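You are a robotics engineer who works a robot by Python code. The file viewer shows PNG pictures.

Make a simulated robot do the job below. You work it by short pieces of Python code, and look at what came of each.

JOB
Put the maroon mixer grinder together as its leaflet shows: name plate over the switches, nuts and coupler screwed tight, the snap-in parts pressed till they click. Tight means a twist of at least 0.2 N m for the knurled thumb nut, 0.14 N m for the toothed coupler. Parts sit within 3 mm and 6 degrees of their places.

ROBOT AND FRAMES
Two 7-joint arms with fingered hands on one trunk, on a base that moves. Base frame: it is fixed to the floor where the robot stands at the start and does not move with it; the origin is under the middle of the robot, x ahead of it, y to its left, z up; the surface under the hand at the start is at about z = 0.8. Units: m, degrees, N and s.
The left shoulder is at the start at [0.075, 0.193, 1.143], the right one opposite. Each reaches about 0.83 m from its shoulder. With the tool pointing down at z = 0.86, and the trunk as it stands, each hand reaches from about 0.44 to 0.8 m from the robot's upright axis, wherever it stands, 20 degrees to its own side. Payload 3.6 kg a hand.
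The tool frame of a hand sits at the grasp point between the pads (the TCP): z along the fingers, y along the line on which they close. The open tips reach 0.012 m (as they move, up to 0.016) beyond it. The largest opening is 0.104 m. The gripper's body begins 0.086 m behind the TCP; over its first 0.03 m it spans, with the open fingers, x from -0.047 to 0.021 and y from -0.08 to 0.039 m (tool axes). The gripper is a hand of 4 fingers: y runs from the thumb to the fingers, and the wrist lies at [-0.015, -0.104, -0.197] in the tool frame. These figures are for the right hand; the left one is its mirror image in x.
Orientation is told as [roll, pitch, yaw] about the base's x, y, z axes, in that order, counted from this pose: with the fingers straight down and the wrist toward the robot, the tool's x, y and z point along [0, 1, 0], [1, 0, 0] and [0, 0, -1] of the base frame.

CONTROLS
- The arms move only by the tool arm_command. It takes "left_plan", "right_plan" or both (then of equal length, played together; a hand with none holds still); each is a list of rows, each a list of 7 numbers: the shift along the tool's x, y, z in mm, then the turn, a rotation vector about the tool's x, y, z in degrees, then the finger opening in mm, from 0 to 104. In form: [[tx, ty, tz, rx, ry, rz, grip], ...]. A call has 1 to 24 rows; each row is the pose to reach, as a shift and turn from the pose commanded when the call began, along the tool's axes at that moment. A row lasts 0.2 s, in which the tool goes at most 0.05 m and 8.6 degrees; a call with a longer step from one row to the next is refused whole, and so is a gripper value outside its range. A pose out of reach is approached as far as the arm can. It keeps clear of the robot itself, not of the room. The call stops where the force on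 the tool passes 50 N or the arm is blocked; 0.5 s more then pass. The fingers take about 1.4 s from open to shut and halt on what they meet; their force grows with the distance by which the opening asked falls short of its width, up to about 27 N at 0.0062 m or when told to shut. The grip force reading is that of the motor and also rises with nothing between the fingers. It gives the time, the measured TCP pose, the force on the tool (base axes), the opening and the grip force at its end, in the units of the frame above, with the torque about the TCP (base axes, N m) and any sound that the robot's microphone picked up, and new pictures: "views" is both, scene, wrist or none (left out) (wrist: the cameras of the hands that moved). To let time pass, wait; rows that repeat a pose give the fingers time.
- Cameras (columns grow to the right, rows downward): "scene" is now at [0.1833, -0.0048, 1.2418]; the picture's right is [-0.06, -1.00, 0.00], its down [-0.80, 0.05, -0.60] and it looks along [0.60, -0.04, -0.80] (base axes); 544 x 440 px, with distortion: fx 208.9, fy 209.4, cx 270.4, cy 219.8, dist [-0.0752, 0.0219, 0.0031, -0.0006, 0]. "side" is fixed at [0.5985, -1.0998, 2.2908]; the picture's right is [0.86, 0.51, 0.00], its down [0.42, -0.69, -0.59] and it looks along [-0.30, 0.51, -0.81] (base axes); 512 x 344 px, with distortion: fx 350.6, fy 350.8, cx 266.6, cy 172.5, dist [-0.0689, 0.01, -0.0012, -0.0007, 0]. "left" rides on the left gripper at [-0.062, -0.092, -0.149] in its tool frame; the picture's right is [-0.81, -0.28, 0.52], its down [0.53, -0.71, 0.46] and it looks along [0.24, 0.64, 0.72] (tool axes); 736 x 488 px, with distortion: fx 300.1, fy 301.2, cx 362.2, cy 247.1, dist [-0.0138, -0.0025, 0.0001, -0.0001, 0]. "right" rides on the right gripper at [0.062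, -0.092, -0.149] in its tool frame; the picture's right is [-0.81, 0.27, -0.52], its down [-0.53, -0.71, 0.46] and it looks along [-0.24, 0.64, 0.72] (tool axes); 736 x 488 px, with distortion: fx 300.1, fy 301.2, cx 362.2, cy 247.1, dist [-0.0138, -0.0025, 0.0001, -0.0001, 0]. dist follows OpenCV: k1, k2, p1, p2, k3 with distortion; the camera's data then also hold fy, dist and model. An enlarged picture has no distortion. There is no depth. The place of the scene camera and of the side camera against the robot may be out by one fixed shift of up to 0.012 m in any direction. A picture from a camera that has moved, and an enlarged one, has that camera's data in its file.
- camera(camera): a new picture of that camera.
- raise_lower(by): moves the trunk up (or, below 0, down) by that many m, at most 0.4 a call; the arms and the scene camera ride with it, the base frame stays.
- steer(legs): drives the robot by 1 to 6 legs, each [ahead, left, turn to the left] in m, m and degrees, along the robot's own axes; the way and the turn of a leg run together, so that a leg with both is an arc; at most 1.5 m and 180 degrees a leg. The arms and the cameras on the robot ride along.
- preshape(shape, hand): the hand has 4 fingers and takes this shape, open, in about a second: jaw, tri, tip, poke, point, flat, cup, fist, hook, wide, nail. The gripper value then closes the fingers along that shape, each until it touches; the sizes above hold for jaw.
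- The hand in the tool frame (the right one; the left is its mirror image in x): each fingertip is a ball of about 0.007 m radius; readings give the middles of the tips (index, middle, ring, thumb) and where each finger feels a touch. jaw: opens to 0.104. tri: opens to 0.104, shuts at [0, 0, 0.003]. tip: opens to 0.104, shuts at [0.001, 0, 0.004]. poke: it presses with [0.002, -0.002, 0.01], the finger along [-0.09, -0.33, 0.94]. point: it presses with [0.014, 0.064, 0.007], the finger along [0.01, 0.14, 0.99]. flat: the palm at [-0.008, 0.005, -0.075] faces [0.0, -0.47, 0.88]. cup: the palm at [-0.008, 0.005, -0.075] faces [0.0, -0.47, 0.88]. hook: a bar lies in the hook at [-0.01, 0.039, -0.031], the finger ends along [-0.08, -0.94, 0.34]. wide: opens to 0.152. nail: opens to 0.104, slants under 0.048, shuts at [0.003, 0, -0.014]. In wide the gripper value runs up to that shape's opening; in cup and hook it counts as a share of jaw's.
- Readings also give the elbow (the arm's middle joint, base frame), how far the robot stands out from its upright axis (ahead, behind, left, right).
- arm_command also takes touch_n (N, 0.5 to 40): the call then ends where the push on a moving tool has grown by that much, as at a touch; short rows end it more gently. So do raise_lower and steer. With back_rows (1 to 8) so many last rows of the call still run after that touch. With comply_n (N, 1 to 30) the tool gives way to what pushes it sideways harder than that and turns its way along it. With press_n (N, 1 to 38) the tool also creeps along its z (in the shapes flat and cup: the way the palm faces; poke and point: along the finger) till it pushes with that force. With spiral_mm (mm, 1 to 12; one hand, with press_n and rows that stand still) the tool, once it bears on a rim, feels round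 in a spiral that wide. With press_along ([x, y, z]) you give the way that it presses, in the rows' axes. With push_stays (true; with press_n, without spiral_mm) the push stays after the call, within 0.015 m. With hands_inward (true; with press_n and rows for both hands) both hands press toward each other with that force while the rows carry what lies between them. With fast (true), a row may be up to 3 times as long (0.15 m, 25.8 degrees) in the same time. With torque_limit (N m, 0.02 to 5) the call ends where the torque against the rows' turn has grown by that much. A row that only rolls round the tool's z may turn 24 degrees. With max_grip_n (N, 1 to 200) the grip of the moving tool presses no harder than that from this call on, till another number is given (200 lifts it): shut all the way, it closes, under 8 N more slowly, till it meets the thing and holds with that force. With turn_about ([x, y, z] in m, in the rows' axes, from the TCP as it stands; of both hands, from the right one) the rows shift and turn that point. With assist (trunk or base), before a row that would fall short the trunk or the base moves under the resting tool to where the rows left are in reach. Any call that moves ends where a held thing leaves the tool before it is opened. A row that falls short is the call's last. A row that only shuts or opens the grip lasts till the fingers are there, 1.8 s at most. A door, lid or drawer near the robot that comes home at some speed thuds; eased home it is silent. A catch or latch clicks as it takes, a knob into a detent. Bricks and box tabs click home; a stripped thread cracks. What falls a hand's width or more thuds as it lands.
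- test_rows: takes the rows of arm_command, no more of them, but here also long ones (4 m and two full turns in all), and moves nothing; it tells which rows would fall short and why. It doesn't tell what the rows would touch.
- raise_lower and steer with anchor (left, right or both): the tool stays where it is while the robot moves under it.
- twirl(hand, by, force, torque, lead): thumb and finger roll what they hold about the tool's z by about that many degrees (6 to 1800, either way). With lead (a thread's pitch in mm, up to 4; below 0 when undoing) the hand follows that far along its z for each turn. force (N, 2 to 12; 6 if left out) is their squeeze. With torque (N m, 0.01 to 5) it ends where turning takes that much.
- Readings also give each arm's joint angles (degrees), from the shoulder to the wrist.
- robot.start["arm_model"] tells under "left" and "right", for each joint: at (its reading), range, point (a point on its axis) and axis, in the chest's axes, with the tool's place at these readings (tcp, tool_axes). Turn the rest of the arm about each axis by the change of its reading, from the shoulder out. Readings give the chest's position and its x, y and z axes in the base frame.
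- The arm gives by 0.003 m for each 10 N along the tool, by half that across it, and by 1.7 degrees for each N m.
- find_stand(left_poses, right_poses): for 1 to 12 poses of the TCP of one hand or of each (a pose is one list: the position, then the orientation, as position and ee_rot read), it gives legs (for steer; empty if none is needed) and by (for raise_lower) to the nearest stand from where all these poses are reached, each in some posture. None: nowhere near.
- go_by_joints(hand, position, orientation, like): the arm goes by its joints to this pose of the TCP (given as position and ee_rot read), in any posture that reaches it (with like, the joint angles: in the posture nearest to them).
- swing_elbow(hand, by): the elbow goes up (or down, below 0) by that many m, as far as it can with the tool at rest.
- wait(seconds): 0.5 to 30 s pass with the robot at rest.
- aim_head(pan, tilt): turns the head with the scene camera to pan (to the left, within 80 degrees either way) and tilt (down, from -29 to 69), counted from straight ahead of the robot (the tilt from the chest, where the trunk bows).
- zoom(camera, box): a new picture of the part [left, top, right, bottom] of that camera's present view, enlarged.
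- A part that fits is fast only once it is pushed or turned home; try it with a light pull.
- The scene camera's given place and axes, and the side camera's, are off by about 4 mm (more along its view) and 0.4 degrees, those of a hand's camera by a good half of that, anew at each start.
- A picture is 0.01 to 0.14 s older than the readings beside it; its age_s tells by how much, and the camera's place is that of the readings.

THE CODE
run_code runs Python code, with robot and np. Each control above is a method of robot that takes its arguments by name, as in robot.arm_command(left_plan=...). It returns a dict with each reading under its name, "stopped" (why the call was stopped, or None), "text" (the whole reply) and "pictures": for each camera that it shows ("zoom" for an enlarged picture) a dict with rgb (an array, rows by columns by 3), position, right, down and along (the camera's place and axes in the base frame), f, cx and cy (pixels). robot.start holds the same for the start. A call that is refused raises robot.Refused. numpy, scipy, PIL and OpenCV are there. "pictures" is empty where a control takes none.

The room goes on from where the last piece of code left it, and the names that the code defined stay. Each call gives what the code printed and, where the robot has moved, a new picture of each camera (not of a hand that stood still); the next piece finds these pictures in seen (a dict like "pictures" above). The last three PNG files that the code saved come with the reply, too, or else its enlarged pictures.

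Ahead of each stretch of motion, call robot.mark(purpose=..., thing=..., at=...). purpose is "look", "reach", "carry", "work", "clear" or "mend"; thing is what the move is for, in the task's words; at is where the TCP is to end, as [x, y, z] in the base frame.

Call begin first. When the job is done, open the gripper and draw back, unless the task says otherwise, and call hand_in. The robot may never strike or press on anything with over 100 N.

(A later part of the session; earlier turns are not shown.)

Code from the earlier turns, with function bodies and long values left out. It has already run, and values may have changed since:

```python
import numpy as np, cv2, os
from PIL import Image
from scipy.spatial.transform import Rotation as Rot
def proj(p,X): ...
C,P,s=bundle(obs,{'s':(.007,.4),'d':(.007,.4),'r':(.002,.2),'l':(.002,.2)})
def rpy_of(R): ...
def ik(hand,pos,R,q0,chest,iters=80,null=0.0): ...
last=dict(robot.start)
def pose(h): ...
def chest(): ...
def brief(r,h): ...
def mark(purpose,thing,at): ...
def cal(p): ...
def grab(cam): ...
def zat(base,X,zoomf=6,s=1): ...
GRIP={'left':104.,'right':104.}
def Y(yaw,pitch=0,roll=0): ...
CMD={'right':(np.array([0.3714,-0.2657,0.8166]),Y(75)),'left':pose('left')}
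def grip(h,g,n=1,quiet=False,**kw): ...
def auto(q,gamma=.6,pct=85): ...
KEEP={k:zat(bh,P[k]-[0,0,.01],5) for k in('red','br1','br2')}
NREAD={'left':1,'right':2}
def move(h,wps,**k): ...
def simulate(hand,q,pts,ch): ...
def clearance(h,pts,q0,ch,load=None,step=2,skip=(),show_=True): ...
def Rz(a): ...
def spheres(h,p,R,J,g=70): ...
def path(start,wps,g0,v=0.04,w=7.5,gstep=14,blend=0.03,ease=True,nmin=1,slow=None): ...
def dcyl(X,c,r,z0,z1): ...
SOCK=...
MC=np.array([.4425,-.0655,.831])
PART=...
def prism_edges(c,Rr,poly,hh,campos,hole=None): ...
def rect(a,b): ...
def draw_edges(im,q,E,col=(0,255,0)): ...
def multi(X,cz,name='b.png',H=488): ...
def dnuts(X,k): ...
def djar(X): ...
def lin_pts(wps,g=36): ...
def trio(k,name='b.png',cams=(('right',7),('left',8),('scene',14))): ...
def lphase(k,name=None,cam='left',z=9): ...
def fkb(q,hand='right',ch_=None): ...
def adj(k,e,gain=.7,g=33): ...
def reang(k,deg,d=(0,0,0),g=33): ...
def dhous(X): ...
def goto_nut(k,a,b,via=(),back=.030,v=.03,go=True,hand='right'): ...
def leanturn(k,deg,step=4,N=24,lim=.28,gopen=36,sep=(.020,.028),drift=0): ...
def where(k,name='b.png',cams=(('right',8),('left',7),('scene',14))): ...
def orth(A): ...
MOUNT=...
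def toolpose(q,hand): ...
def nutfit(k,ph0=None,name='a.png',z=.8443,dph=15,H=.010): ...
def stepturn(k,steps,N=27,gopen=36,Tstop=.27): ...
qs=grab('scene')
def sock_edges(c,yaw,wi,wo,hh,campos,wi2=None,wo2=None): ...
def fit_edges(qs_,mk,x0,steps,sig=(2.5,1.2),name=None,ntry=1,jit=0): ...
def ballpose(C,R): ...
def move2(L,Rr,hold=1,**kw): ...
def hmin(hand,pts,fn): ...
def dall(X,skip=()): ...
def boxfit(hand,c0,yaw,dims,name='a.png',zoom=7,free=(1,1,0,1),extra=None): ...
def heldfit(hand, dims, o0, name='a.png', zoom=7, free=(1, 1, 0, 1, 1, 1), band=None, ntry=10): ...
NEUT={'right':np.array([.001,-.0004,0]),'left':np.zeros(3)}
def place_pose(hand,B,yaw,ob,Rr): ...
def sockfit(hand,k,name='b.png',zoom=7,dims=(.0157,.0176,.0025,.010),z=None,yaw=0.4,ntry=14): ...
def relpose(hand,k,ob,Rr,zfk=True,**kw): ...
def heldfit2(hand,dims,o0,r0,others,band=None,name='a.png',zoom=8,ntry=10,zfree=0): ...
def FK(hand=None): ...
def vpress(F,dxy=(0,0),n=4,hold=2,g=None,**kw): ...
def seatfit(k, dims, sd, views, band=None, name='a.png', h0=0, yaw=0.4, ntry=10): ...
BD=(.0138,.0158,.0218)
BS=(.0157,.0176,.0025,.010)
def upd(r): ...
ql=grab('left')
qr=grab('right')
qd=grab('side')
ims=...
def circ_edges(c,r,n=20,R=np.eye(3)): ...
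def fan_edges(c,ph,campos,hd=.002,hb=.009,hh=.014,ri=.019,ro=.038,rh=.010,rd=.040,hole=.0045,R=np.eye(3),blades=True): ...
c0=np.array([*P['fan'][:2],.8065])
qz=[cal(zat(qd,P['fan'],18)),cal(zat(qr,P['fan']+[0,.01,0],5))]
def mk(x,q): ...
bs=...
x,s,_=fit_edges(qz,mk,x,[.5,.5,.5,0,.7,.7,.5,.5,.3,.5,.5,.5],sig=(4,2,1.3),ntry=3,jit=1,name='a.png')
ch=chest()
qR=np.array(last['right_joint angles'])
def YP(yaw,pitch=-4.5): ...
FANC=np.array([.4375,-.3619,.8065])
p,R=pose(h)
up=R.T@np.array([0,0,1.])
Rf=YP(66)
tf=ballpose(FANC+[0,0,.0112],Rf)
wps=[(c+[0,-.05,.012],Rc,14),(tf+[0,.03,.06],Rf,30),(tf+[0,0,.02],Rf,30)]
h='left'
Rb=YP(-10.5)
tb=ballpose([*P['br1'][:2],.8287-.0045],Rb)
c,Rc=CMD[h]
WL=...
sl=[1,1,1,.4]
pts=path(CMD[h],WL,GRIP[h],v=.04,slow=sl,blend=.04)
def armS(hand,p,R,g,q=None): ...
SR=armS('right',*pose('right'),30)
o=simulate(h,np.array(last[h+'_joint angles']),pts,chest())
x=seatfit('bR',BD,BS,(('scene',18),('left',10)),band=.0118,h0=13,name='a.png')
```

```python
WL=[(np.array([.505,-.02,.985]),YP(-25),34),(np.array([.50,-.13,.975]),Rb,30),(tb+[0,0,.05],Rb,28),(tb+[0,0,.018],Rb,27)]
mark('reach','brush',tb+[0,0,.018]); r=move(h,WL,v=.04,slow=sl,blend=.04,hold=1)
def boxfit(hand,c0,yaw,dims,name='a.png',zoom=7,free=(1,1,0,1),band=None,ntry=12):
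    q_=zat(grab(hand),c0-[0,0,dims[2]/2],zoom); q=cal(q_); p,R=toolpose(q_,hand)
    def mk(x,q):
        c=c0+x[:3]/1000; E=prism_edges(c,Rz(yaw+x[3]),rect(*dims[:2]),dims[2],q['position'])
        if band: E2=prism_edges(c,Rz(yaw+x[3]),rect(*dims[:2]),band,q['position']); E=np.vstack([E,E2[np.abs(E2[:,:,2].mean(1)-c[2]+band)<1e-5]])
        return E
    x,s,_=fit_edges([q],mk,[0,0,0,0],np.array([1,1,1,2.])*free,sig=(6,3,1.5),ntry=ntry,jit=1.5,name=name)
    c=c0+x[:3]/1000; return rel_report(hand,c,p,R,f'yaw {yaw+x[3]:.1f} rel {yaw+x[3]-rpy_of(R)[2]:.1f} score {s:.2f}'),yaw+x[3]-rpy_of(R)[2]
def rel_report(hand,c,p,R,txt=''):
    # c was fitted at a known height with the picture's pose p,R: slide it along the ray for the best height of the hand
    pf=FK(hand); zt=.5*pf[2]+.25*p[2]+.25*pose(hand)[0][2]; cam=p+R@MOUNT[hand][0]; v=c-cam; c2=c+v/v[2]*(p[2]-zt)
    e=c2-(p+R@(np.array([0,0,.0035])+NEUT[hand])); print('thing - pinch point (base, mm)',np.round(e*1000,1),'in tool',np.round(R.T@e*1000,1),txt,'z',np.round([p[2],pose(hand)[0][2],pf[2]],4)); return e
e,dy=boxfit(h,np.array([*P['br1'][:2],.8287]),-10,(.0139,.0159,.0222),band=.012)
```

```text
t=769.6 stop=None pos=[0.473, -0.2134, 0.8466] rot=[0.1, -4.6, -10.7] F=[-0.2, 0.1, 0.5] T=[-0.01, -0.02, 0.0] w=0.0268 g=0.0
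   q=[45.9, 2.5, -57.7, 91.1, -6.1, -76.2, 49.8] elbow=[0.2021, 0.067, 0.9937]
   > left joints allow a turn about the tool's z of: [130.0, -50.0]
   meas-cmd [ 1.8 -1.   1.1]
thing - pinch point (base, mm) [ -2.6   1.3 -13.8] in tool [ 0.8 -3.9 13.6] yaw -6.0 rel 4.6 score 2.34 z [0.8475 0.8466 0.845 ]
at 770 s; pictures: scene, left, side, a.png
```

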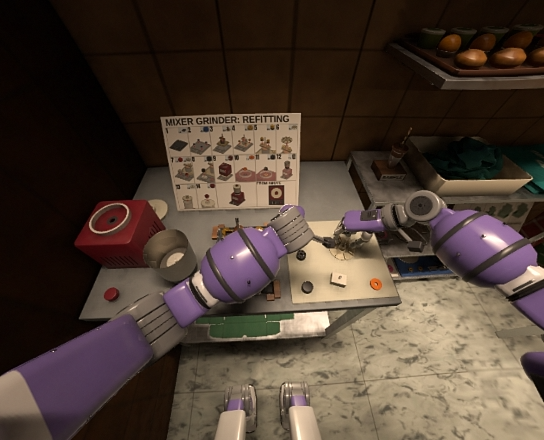

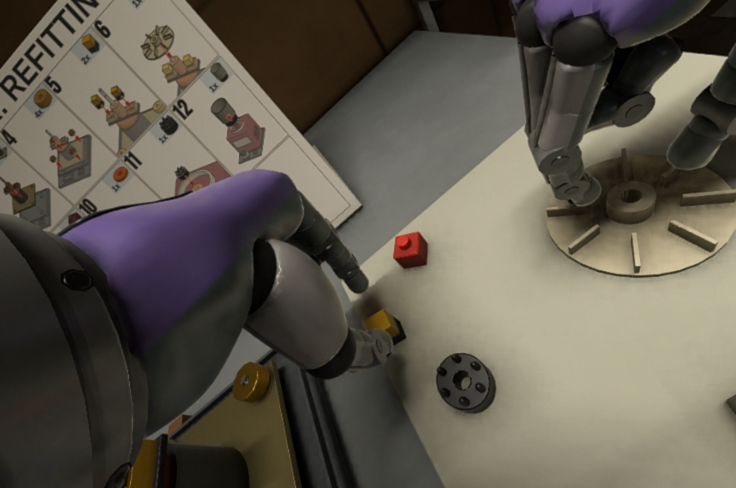

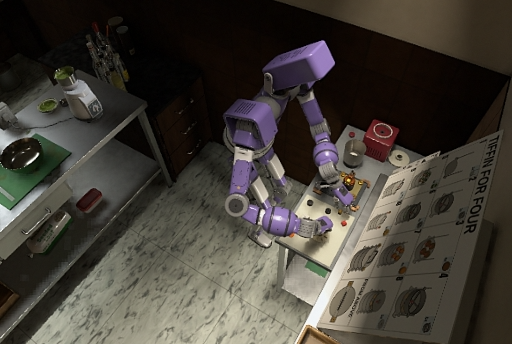

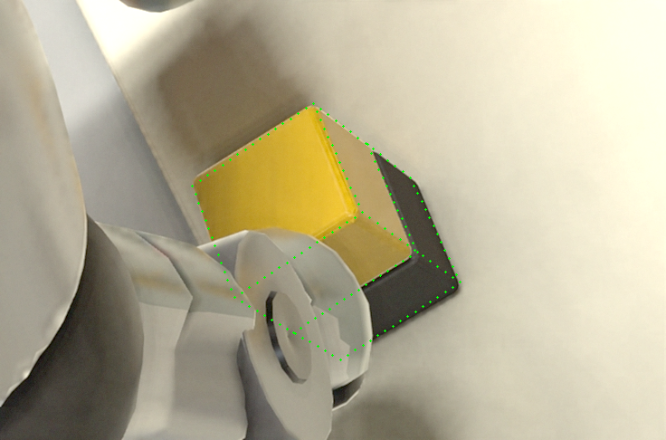

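```python
c,Rc=CMD[h]; t=c+[-.0018,.0011,-.0174]; Rn=Rz(3)@Rc
mark('reach','brush',t)
r=move(h,[(c+[-.0018,.0011,-.005],Rn,26),(t,Rn,24)],v=.006,blend=.003,hold=1)
e,dy=boxfit(h,np.array([*P['br1'][:2],.8287]),-8,(.0139,.0159,.0222),band=.012)
```

```text
t=770.8 stop=None pos=[0.469, -0.2117, 0.8278] rot=[0.2, -4.5, -7.4] F=[-0.2, -0.9, -0.3] T=[-0.01, 0.0, 0.01] w=0.0233 g=0.1
   q=[44.7, 2.0, -58.7, 88.4, -9.1, -75.2, 54.1] elbow=[0.1994, 0.0629, 0.9859]
   > left joints allow a turn about the tool's z of: [130.0, -50.0]
   meas-cmd [-1.  -0.1 -0.7]
thing - pinch point (base, mm) [ 0.2 -0.7  5.2] in tool [-0.6  0.7 -5.1] yaw -6.2 rel 1.2 score 2.49 z [0.8286 0.8278 0.8258]
at 771 s; pictures: scene, left, side, a.png
```

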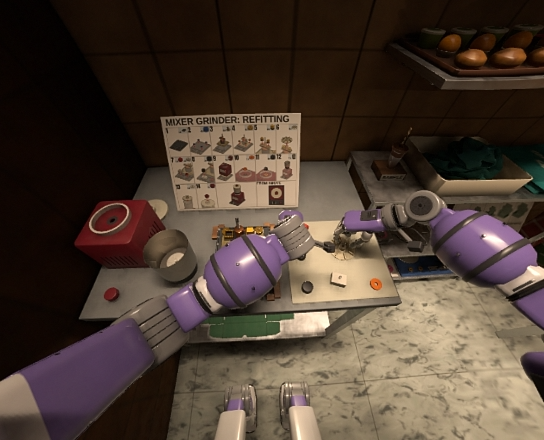

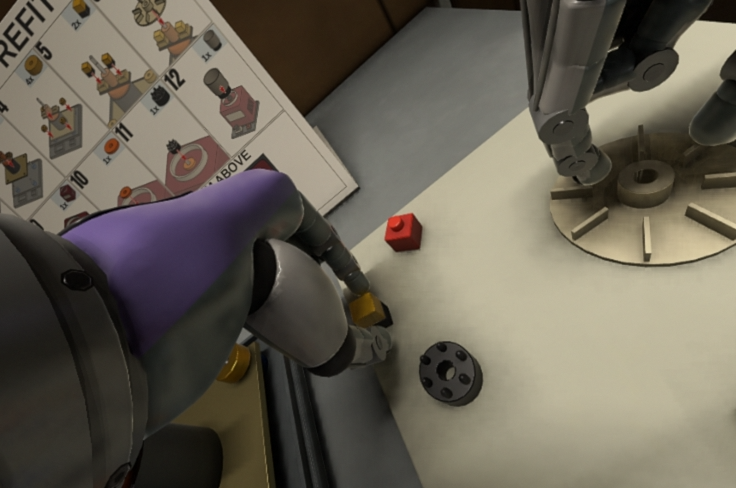

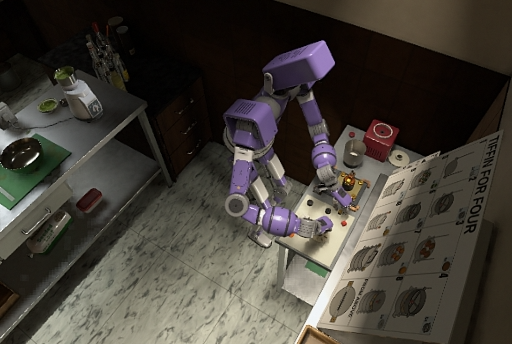

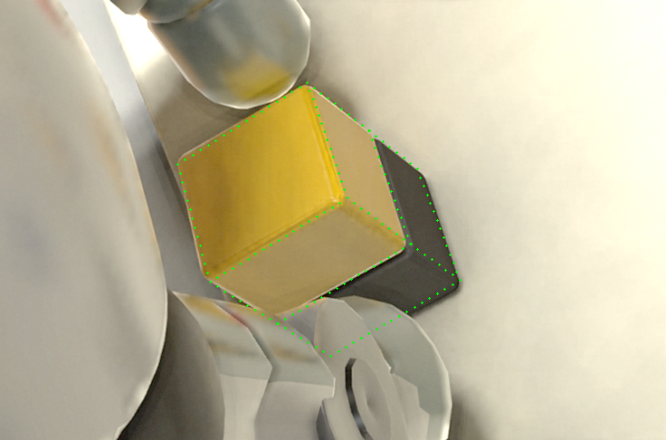

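```python
r=grip(h,0,max_grip_n=13)
ob,Rr=heldfit(h,(.0159,.0139,.0222),[0,-.002,.0212],band=.012,name='c.png')
if abs(ob[0])<.003 and np.degrees(Rot.from_matrix(Rr).magnitude())<11:
    Rr0=Rot.from_euler('xyz',[4.5,0,0],degrees=True).as_matrix()
    t,Rt=place_pose(h,SOCK['bL']+[0,0,.004],0.4,ob,Rr0); c,Rc=CMD[h]
    wps=[(c+[0,0,.010],Rc,0),(c+[.012,.01,.07],Rc,0),(np.array([.505,-.11,.955]),Rt,0),(np.array([.50,-.025,.955]),Rt,0),(t+[0,0.001,.016],Rt,0),(t,Rt,0)]; sl=[.25,.8,1,1,.7,.14]
    pts=path(CMD[h],wps,0,v=.035,slow=sl,blend=.02); print(hmin(h,[(a,b,12) for a,b,_ in pts],lambda X:dall(X,('br1',))))
    print([round(1000*(dall(a+b@(ob-[0,0,.008]),('br1',))-.011)) for a,b,_ in pts])
    _=clearance(h,pts,np.array(last[h+'_joint angles']),chest(),show_=False,skip=('motor',))
    mark('carry','brush',t)
    r=move(h,wps,v=.035,slow=sl,hold=1)
    ob,Rr=heldfit(h,(.0159,.0139,.0222),ob,band=.012)
    e,Rp,yw=relpose(h,'bL',ob,Rr)
```

```text
t=772.3 stop=None pos=[0.4692, -0.2117, 0.828] rot=[0.2, -4.6, -7.4] F=[0.0, 0.7, 0.6] T=[0.0, -0.01, 0.03] w=0.0078 g=13.1
   q=[44.8, 2.0, -58.7, 88.5, -9.0, -75.3, 54.1] elbow=[0.1994, 0.0629, 0.9859]
   > left_touch: [[-0.0005, 0.0045, 0.0039], -, -, [-0.0015, -0.0083, 0.0029]]
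   > left joints allow a turn about the tool's z of: [130.0, -50.0]
   tips [[-0.0011, 0.0104, 0.004], [0.0082, -0.0031, -0.0526], [0.0256, -0.0069, -0.0608], [0.0002, -0.0142, 0.0031]]
bottom in tool [-0.4 -2.3 21.2] turn [ 3.9 -1.5  0.8] score 2.18
[(23, 'tk'), (32, 'tip'), (49, 'tip'), (69, 'ringt'), (63, 'tk'), (48, 'tip'), (46, 'thenar'), (28, 'thenar'), (19, 'thenar'), (29, 'thenar'), (24, 'tk'), (21, 'tip'), (17, 'tip'), (16, 'tip'), (14, 'tip'), (13, 'tip'), (13, 'tip')]
[31, 34, 45, 62, 64, 48, 45, 46, 39, 42, 29, 14, 8, 7, 5, 2, 0]
  min: wall/elbow@16 119, back/pip@7 315, leaf/tip@0 108, housing/elbow@7 147, jar/elbow@6 81, table/pip@0 55, trunk/@0 107 | margin 18 err 0.1
t=776.1 stop=None pos=[0.4427, -0.0361, 0.9305] rot=[0.1, -4.6, 0.6] F=[0.3, 0.0, 0.6] T=[0.02, 0.03, 0.02] w=0.0067 g=13.3
   q=[38.3, 24.3, -41.2, 125.3, 2.6, -94.0, 47.2] elbow=[0.1651, 0.1851, 0.998]
   > left_touch: [[-0.0013, 0.0053, 0.0036], -, -, [-0.0007, -0.0083, 0.0031]]
   > left joints allow a turn about the tool's z of: [250.0, -70.0]
   meas-cmd [-0.7  0.3 -0.3]
bottom in tool [-0.8 -2.5 21.2] turn [ 4.5 -2.5  2.4] score 1.8
socket - part bottom (mm) [-0.2 -0.4 -3.7] part axis lean (x,y) [-0.1 -2.2] yaw part -1.9 socket 1.0 score 1.68 z [0.9311 0.9305 0.9303]
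at 776 s; pictures: scene, left, side, c.png, a.png, b.png
```

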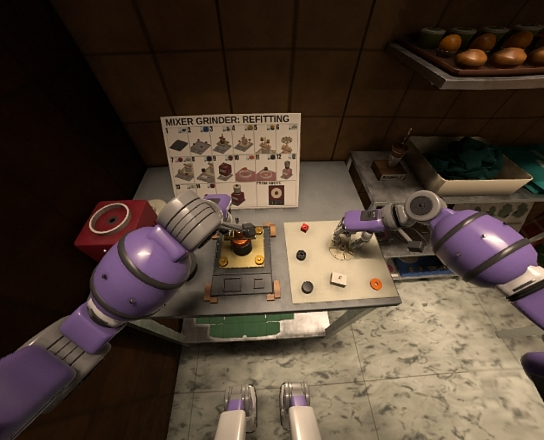

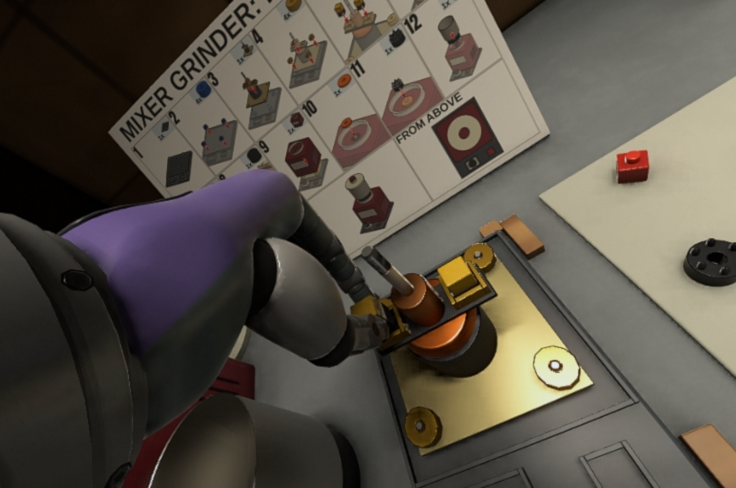

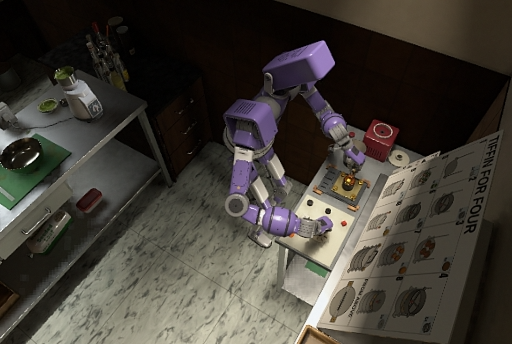

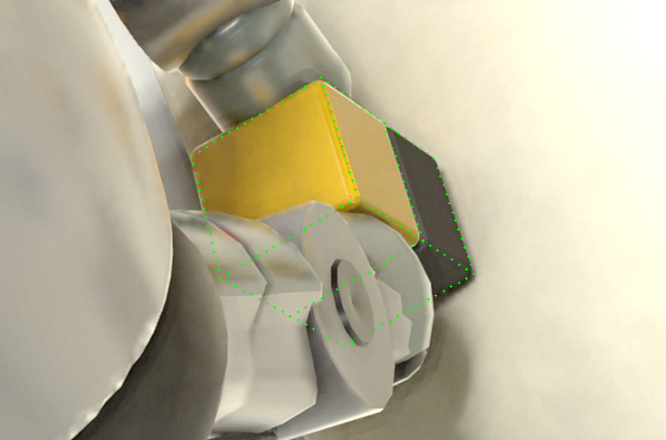

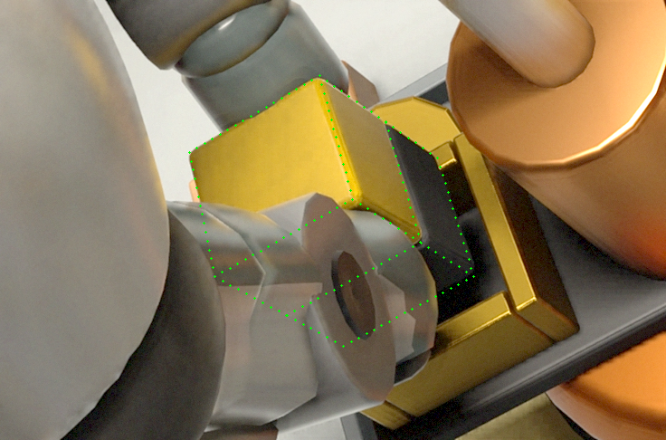

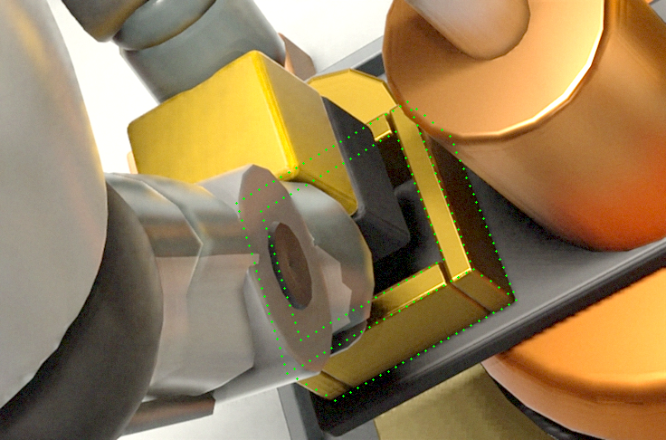

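```python
mark('carry','brush',pose(h)[0]-[0,0,.013])
r=vpress(5,(-.3,-.5),n=2,hold=5)
multi(SOCK['bL']+[0,0,.006],(('left',7),('scene',14),('side',30)),'a.png',H=400)
```

```text
t 777.8 stop None moved [ 0.1 -2.1 -6.6] fk [ 0.4436 -0.0381  0.9228] F [0.8, -2.8, 5.2] w 0.004 tips [-0.0014, 0.0044, 0.0042] [0.004, -0.0103, 0.0022] | left_mean force: [0.6, -1.45, 3.24] left_touch: [[-0.0028, 0.0056, 0.0033], -, -, [0.0029, -0.0085, 0.0016]]
at 778 s; pictures: scene, left, side, a.png
```

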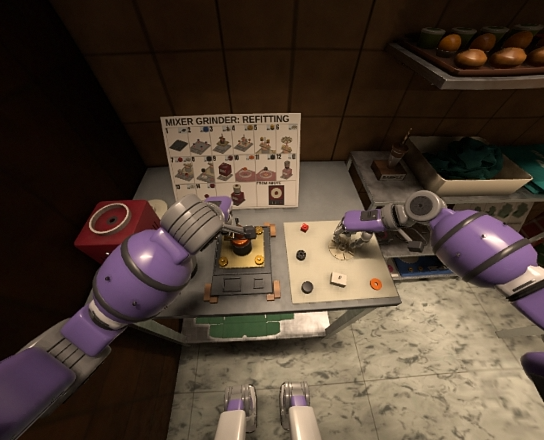

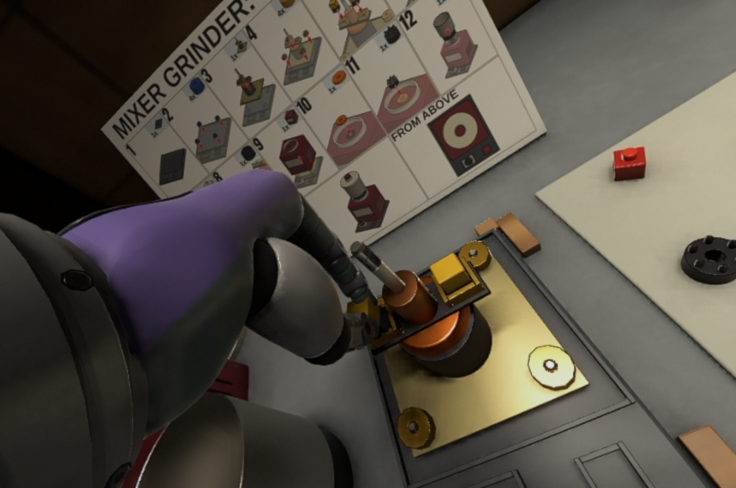

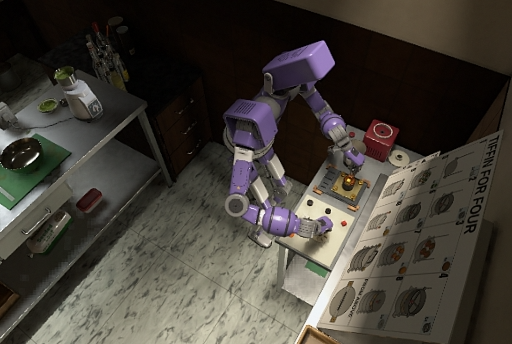

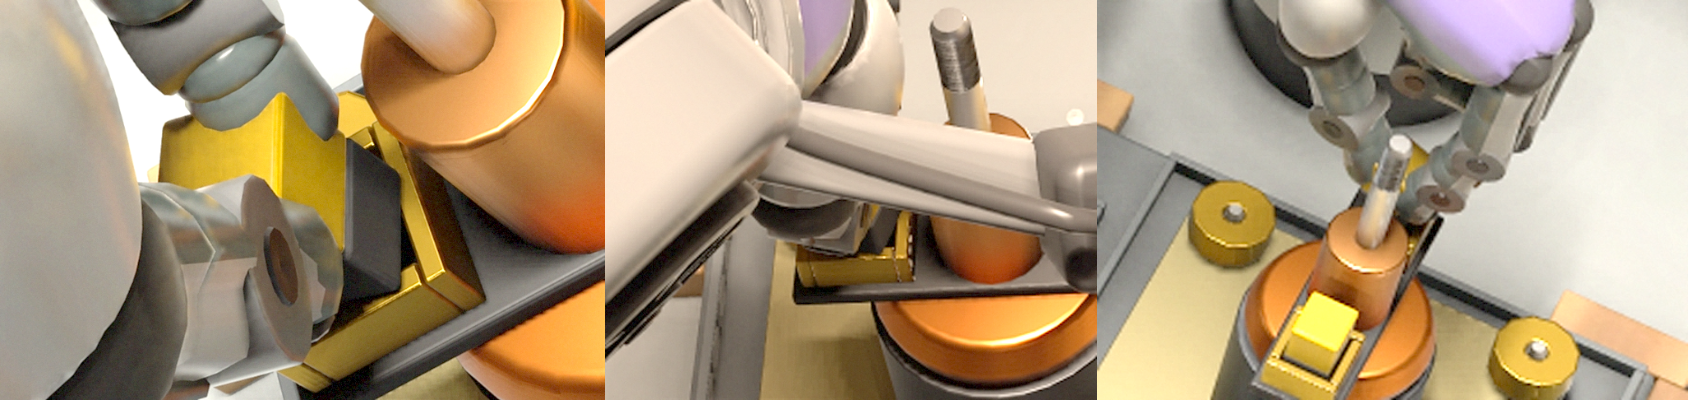

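```python
bs=[]
for r0 in ((4,0,25),(4,10,25),(4,-10,25),(4,0,-25)):
    ob_,Rr_=heldfit2(h,(.0159,.0139,.0222),[0,-.002,.019],r0,[],band=.012,ntry=8,zfree=0,name='b.png' if r0==(4,0,25) else None)
q=cal(zat(grab('left'),SOCK['bL']+[0,0,.010],8)); Image.fromarray(cv2.resize(auto(q,gamma=.5),None,fx=1.4,fy=1.4)).save('a.png')
```

```text
bottom in tool [ 1.4 -4.7 19. ] turn [15.1 -7.5 14.6] shifts [] score 1.32
bottom in tool [ 1.6 -2.8 19. ] turn [ 6.2  6.6 23.7] shifts [] score 1.27
bottom in tool [ 1.4 -4.7 19. ] turn [15.1 -7.3 14.5] shifts [] score 1.32
bottom in tool [-0.3 -4.1 19. ] turn [ -2.6   2.2 -14.3] shifts [] score 1.21
at 778 s; pictures: b.png, a.png
```

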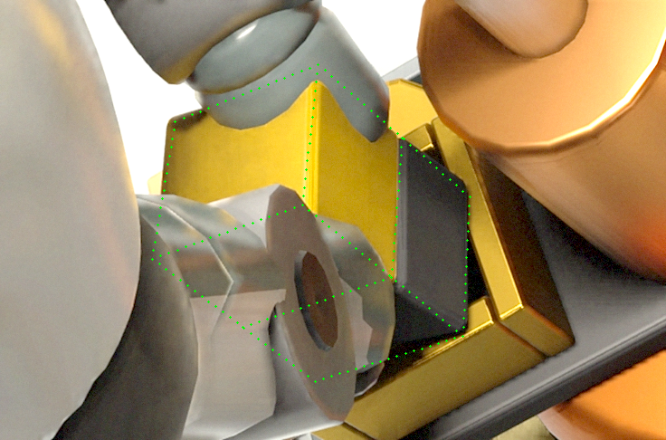

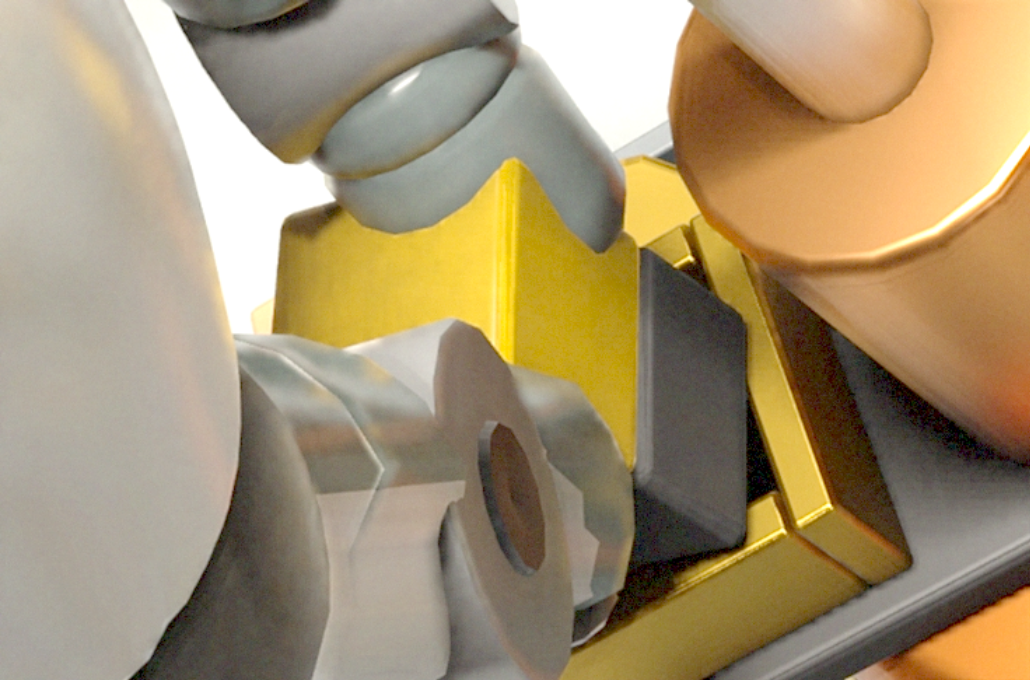

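```python
p,R=pose(h); up=R.T@np.array([0,0,1.]); side=R.T@np.array([0,1.,0])
mark('mend','brush',p+[0,.001,.002])
r=upd(robot.arm_command(left_plan=[[*(up*2+side*.6),0,0,0,0],[*(up*2.5+side*.8),0,0,0,0],[*(up*2.5+side*.8),0,0,0,0]],max_grip_n=6)); CMD[h]=pose(h); NREAD[h]=1; brief(r,h); print(r[h+'_fingertips'],np.round(FK(),4))
q=cal(zat(grab('left'),SOCK['bL']+[0,0,.010],8)); Image.fromarray(cv2.resize(auto(q,gamma=.5),None,fx=1.4,fy=1.4)).save('a.png')
```

```text
t=778.8 stop=None pos=[0.4431, -0.0365, 0.9252] rot=[0.0, -4.7, 0.5] F=[1.8, -1.8, 1.6] T=[-0.01, -0.08, -0.01] w=0.0039 g=6.3
   q=[37.6, 24.4, -41.4, 124.9, 2.0, -92.8, 47.4] elbow=[0.163, 0.1892, 0.9938]
   > left_touch: [[-0.0012, 0.0038, 0.0041], -, -, [0.0027, -0.0084, 0.0025]]
   > left joints allow a turn about the tool's z of: [250.0, -70.0]
[[-0.0026, 0.005, 0.0032], [0.0082, -0.0021, -0.059], [0.0258, -0.0039, -0.0663], [0.0043, -0.0112, 0.0027]] [ 0.4432 -0.0368  0.9243]
at 779 s; pictures: scene, side, a.png
```

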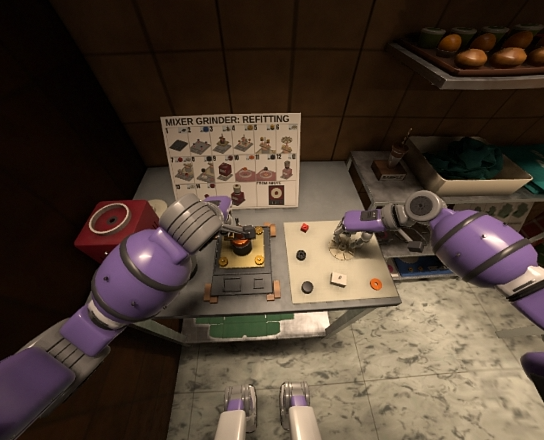

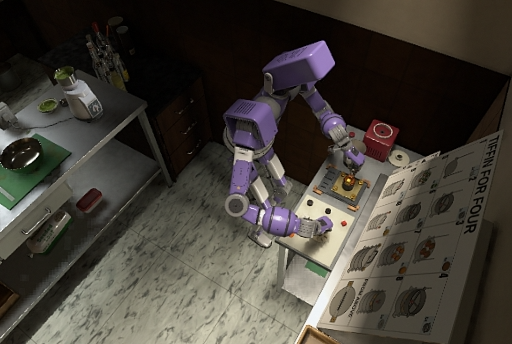

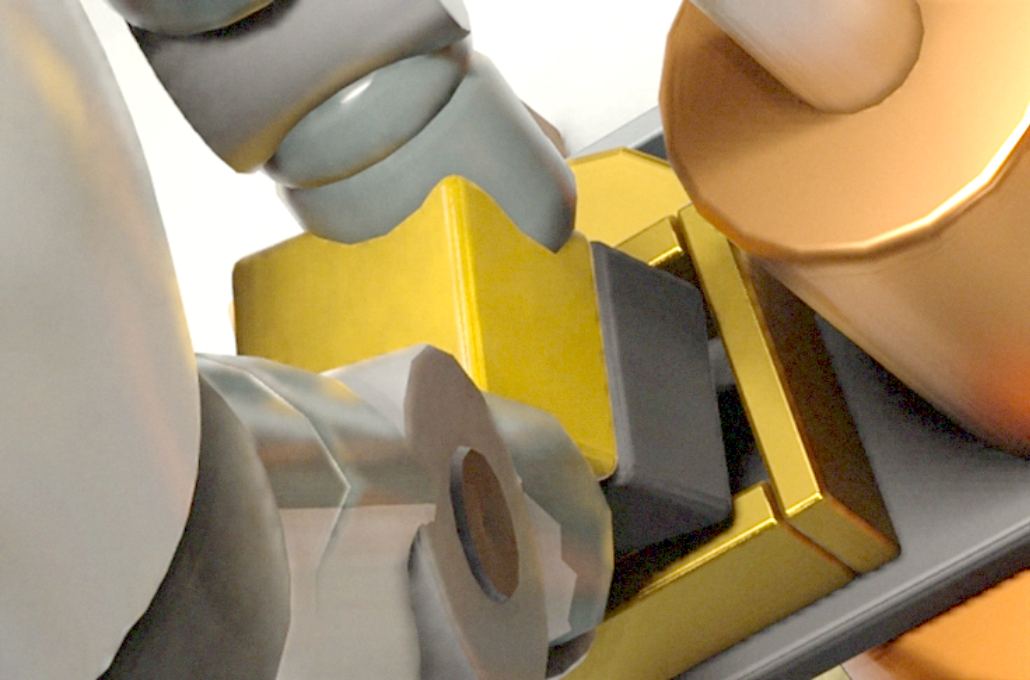

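```python
from scipy.optimize import least_squares
def pnp_tool(hand,q_,pts,uv,x0,prior=None,name='b.png',draw=None):
    # pts in the part's frame (tool-like axes, origin bottom centre, z down); returns origin and turn in the tool frame
    q=cal(q_); p,R=toolpose(q_,hand)
    def W(x,P_): return p+(x[:3]/1000+np.array(P_)@Rot.from_euler('xyz',x[3:6],degrees=True).as_matrix().T)@R.T
    def f(x):
        r_=(proj(q,W(x,pts))-np.array(uv)).ravel()/2.0
        return np.concatenate([r_,prior(x)]) if prior else r_
    s=least_squares(f,np.array(x0,float)); x=s.x; cov=np.linalg.inv(s.jac.T@s.jac)
    im=auto(q,gamma=.5)
    if draw is not None: draw_edges(im,q,np.stack([W(x,draw[:,0]),W(x,draw[:,1])],1))
    for u_,v_ in uv: cv2.circle(im,(int(u_),int(v_)),3,(255,0,0),1)
    if name: Image.fromarray(im).save(name)
    print('pose',np.round(x,1),'sd',np.round(np.sqrt(np.diag(cov)),1),'res px',np.round(s.fun[:2*len(uv)]*2,1)); return x[:3]/1000,Rot.from_euler('xyz',x[3:6],degrees=True).as_matrix()
def boxwire(a,b,hh):
    V=[np.array([sx*a/2,sy*b/2,z]) for z in (0,-hh) for sx,sy in ((1,1),(-1,1),(-1,-1),(1,-1))]
    return np.array([(V[i],V[(i+1)%4]) for i in range(4)]+[(V[4+i],V[4+(i+1)%4]) for i in range(4)]+[(V[i],V[i+4]) for i in range(4)])
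q_=zat(grab('left'),SOCK['bL']+[0,0,.010],8); a,b,H_=.0159/2-.0002,.0139/2-.0002,.0222
pts=[(-a,b,-H_),(a,b,-H_),(-a,b,-H_+.012),(-a,-b,-H_+.012),(-a,b,0),(-a,-b,0)]
uv=np.array([(455,176),(232,263),(592,240),(612,482),(702,291),(734,521)])/1.4
ob,Rr=pnp_tool(h,q_,pts,uv,[0,-2,19,5,0,15],draw=boxwire(.0159,.0139,.0222))
e,Rp,yw=relpose(h,'bL',ob,Rr,name=None)
```

```text
pose [-1.7 -4.9 15.8  0.  -9.1 14.9] sd [0.3 0.5 0.9 0.6 0.6 0.6] res px [-1.6 -0.2  0.9  0.8  0.7 -0.6  2.5 -0.7  0.8 -1.4 -3.3  2.1]
socket - part bottom (mm) [ 2.9  1.4 -3.4] part axis lean (x,y) [ 2.3 -8.8] yaw part -14.4 socket 0.7 score 1.65 z [0.9247 0.9252 0.9252]
at 779 s; pictures: b.png
```

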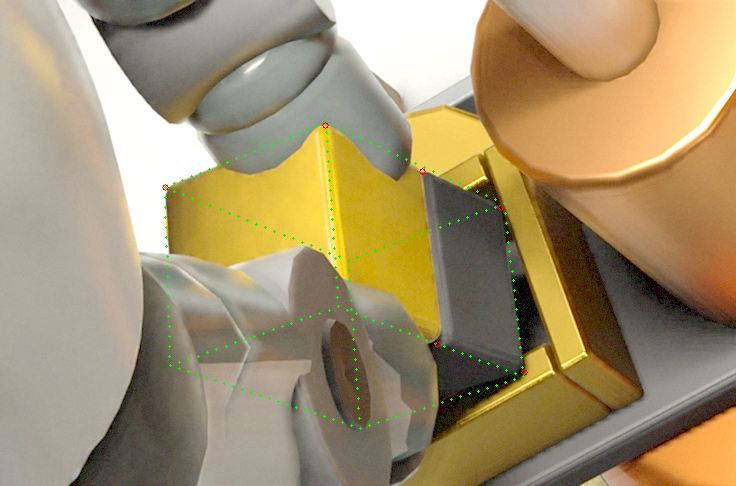

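```python
p,R=pose(h); up=R.T@np.array([0,0,1.])
mark('mend','brush',p+[0,0,.003])
r=upd(robot.arm_command(left_plan=[[*(up*1.5),0,0,0,0],[*(up*3),0,0,0,0],[*(up*3.5),0,0,0,0],[*(up*3.5),0,0,0,0]],max_grip_n=4)); CMD[h]=pose(h); NREAD[h]=1; brief(r,h); print(r[h+'_fingertips'],np.round(FK(),4))
q_=zat(grab('left'),SOCK['bL']+[0,0,.012],8); Image.fromarray(cv2.resize(auto(cal(q_),gamma=.5),None,fx=1.4,fy=1.4)).save('a.png')
```

```text
t=779.8 stop=None pos=[0.443, -0.0357, 0.9277] rot=[0.1, -4.6, 0.6] F=[0.4, 0.0, -0.7] T=[0.01, -0.02, -0.02] w=0.0037 g=4.2
   q=[37.9, 24.3, -41.3, 125.2, 2.3, -93.5, 47.2] elbow=[0.1642, 0.187, 0.9956]
   > left_touch: [[-0.0007, 0.0041, 0.0037], -, -, [0.0031, -0.0085, 0.003]]
   > left joints allow a turn about the tool's z of: [250.0, -70.0]
[[-0.0022, 0.0061, 0.0037], [0.0082, -0.0029, -0.0566], [0.0251, -0.0054, -0.0629], [0.0043, -0.0112, 0.0027]] [ 0.4427 -0.0368  0.9269]
at 780 s; pictures: scene, side, a.png
```

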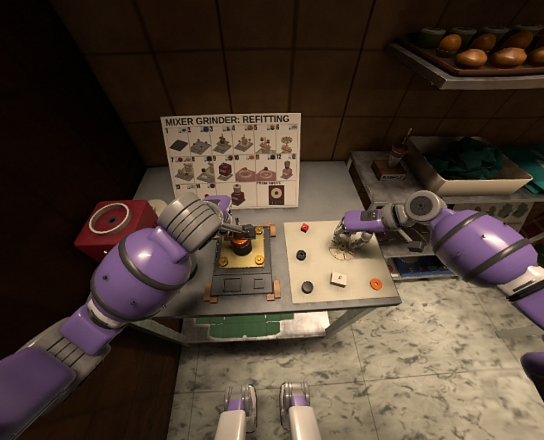

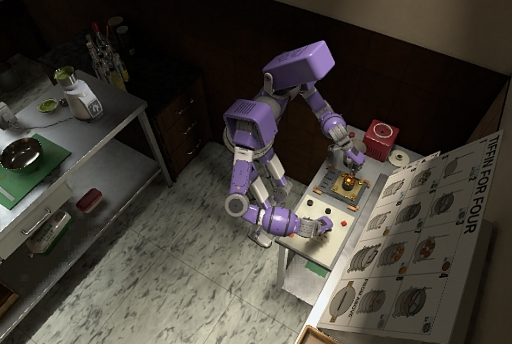

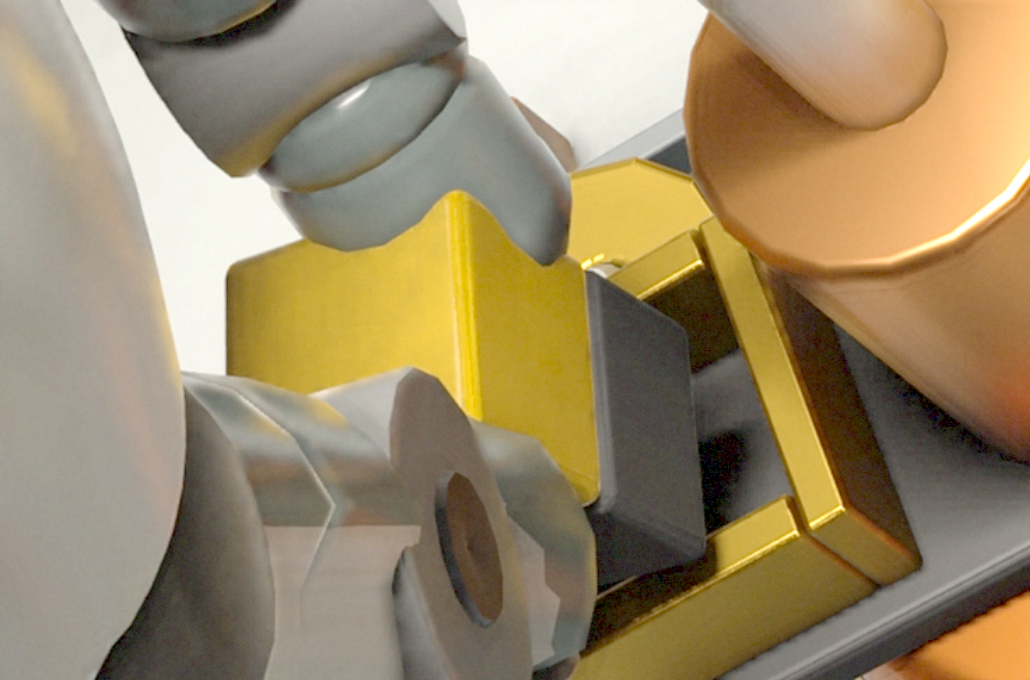

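```python
uv=np.array([(456,190),(227,266),(584,270),(594,507),(688,331),(706,556)])/1.4
def pri(x):
    Rr_=Rot.from_euler('xyz',x[3:6],degrees=True).as_matrix(); m=x[:3]+Rr_[:,2]*(3.3-x[2])/Rr_[2,2]; n=Rr_[:,1]
    return np.array([((m-[1.2,-2.2,3.3])@n)/.4])
ob,Rr=pnp_tool(h,q_,pts,uv,[0,-2,19,5,0,15],prior=pri,draw=boxwire(.0159,.0139,.0222))
e,Rp,yw=relpose(h,'bL',ob,Rr,name=None)
t,Rt=place_pose(h,SOCK['bL']+[0,0,.0035],0.4,ob,Rr); print(np.round(t,4),np.round(rpy_of(Rt),1),hmin(h,[(t,Rt,8),(t-[0,0,.013],Rt,8),(t-[0,0,.013],Rt,22)],lambda X:min(dcyl(X,MC,.011,.83,.9266),dcyl(X,MC,.004,.83,.972))))
```

```text
pose [ 0.6 -4.1 18.9  3.5 -6.8 16.1] sd [0.3 0.3 0.6 0.6 0.6 0.6] res px [-0.8  0.7  3.3  2.   1.  -1.2  0.  -2.9  0.1 -1.2 -3.6  1.7]
socket - part bottom (mm) [ 2.2 -1.9 -2.9] part axis lean (x,y) [-0.7 -5.4] yaw part -15.9 socket 0.9 score 1.79 z [0.9269 0.9277 0.9278]
[ 0.4456 -0.0384  0.9281] [ 5.5 -5.3 16.5] [(7, 'tip'), (7, 'tk'), (8, 'tip')]
at 780 s; pictures: b.png
```

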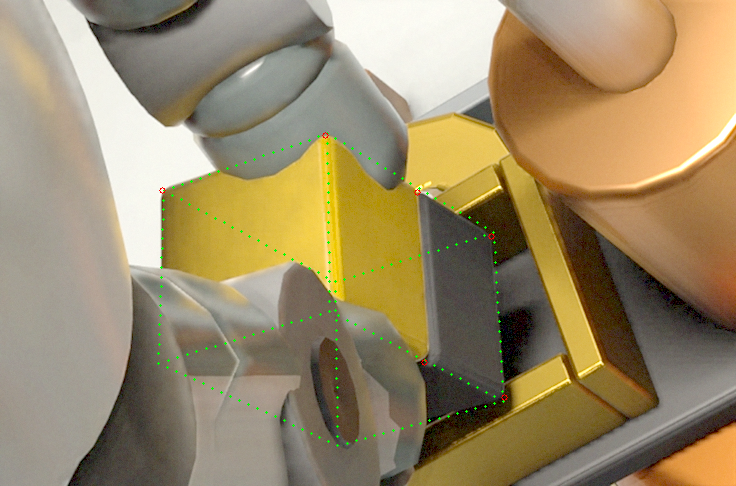

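```python
CMD[h]=(.5*FK()+.5*pose(h)[0],pose(h)[1]); c,Rc=CMD[h]
mark('mend','brush',t)
r=move(h,[(t+[0,0,.002],Rt,0),(t,Rt,0)],v=.002,w=5,hold=1,blend=.001)
x0=np.concatenate([ob*1000,Rot.from_matrix(Rr).as_euler('xyz',degrees=True)])
ob,Rr=heldfit2(h,(.0157,.0137,.0222),ob,x0[3:],[],band=.012,ntry=6)
e,Rp,yw=relpose(h,'bL',ob,Rr)
multi(SOCK['bL']+[0,0,.006],(('scene',16),('side',36)),'c.png',H=400)
```

```text
t=781.4 stop=None pos=[0.4446, -0.0385, 0.9276] rot=[5.6, -5.5, 16.3] F=[-0.2, -0.8, 0.3] T=[0.01, 0.03, -0.01] w=0.0037 g=3.8
   q=[41.1, 15.2, -46.2, 119.1, -13.1, -107.6, 54.6] elbow=[0.1837, 0.1378, 0.9869]
   > left_touch: [[-0.0018, 0.0042, 0.0032], -, -, [0.0032, -0.009, 0.0027]]
   > left joints allow a turn about the tool's z of: [260.0, -50.0]
   meas-cmd [-1.  -0.1 -0.5]
bottom in tool [ 1.2 -3.9 18.9] turn [ 5.  -3.6 13.1] shifts [] score 1.49
socket - part bottom (mm) [ 0.2 -1.2 -3.6] part axis lean (x,y) [-1.3  3.2] yaw part 3.6 socket 1.8 score 1.45 z [0.9284 0.9276 0.9281]
at 781 s; pictures: scene, left, side, a.png, b.png, c.png
```

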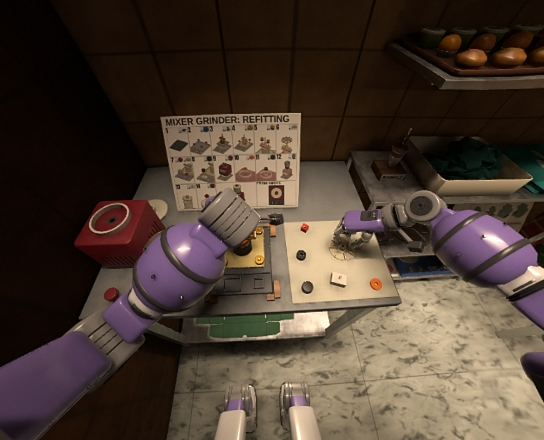

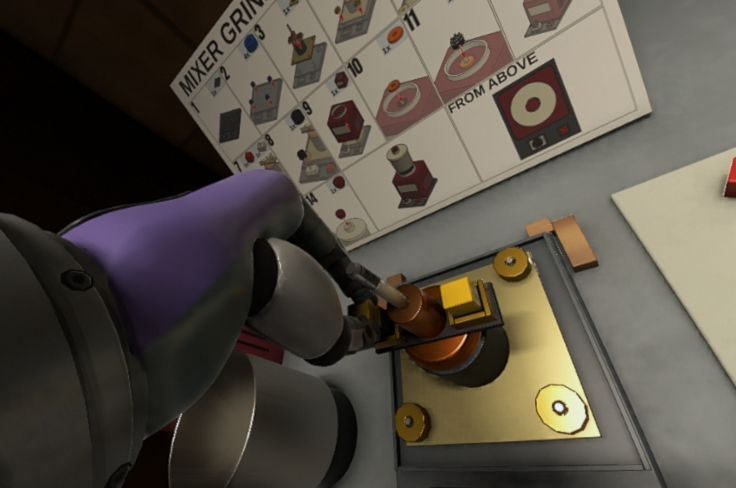

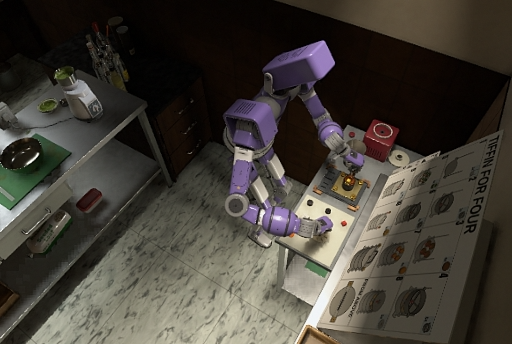

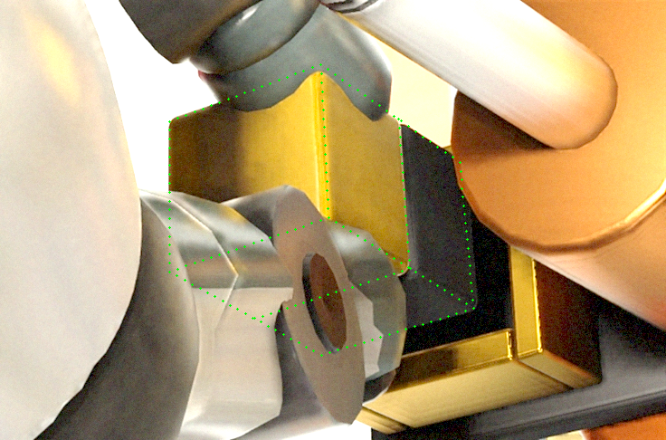

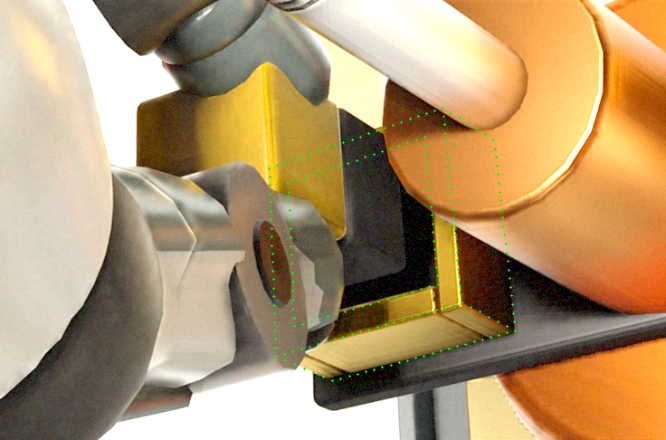

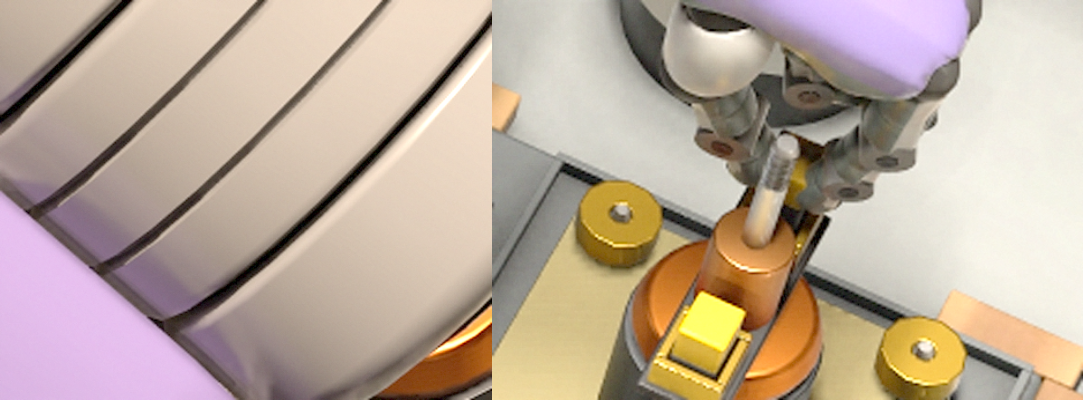

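```python
c,Rc=CMD[h]; t=c+[.0001,-.0006,-.0022]; f0=FK()
mark('carry','brush',t)
r=move(h,[(t,Rc,0)],v=.001,hold=1,quiet=True); print(np.round((FK()-f0)*1000,1),r[h+'_wrist_force'])
ob,Rr=heldfit2(h,(.0157,.0137,.0222),ob,Rot.from_matrix(Rr).as_euler('xyz',degrees=True),[],band=.012,ntry=6,name=None)
e,Rp,yw=relpose(h,'bL',ob,Rr,name=None)
q_=zat(grab('left'),SOCK['bL']+[0,0,.006],9); Image.fromarray(cv2.resize(auto(cal(q_),gamma=.4),None,fx=1.4,fy=1.4)).save('a.png')
```

```text
[-0.4 -1.4 -1.6] [0.5, 0.4, 0.2]
bottom in tool [ 1.2 -4.1 18.9] turn [ 5.5 -3.7 13.1] shifts [] score 1.41
socket - part bottom (mm) [ 0.1 -0.2 -2. ] part axis lean (x,y) [-1.7  2.8] yaw part 3.6 socket 1.0 score 1.4 z [0.9268 0.926  0.9265]
at 783 s; pictures: scene, side, a.png
```

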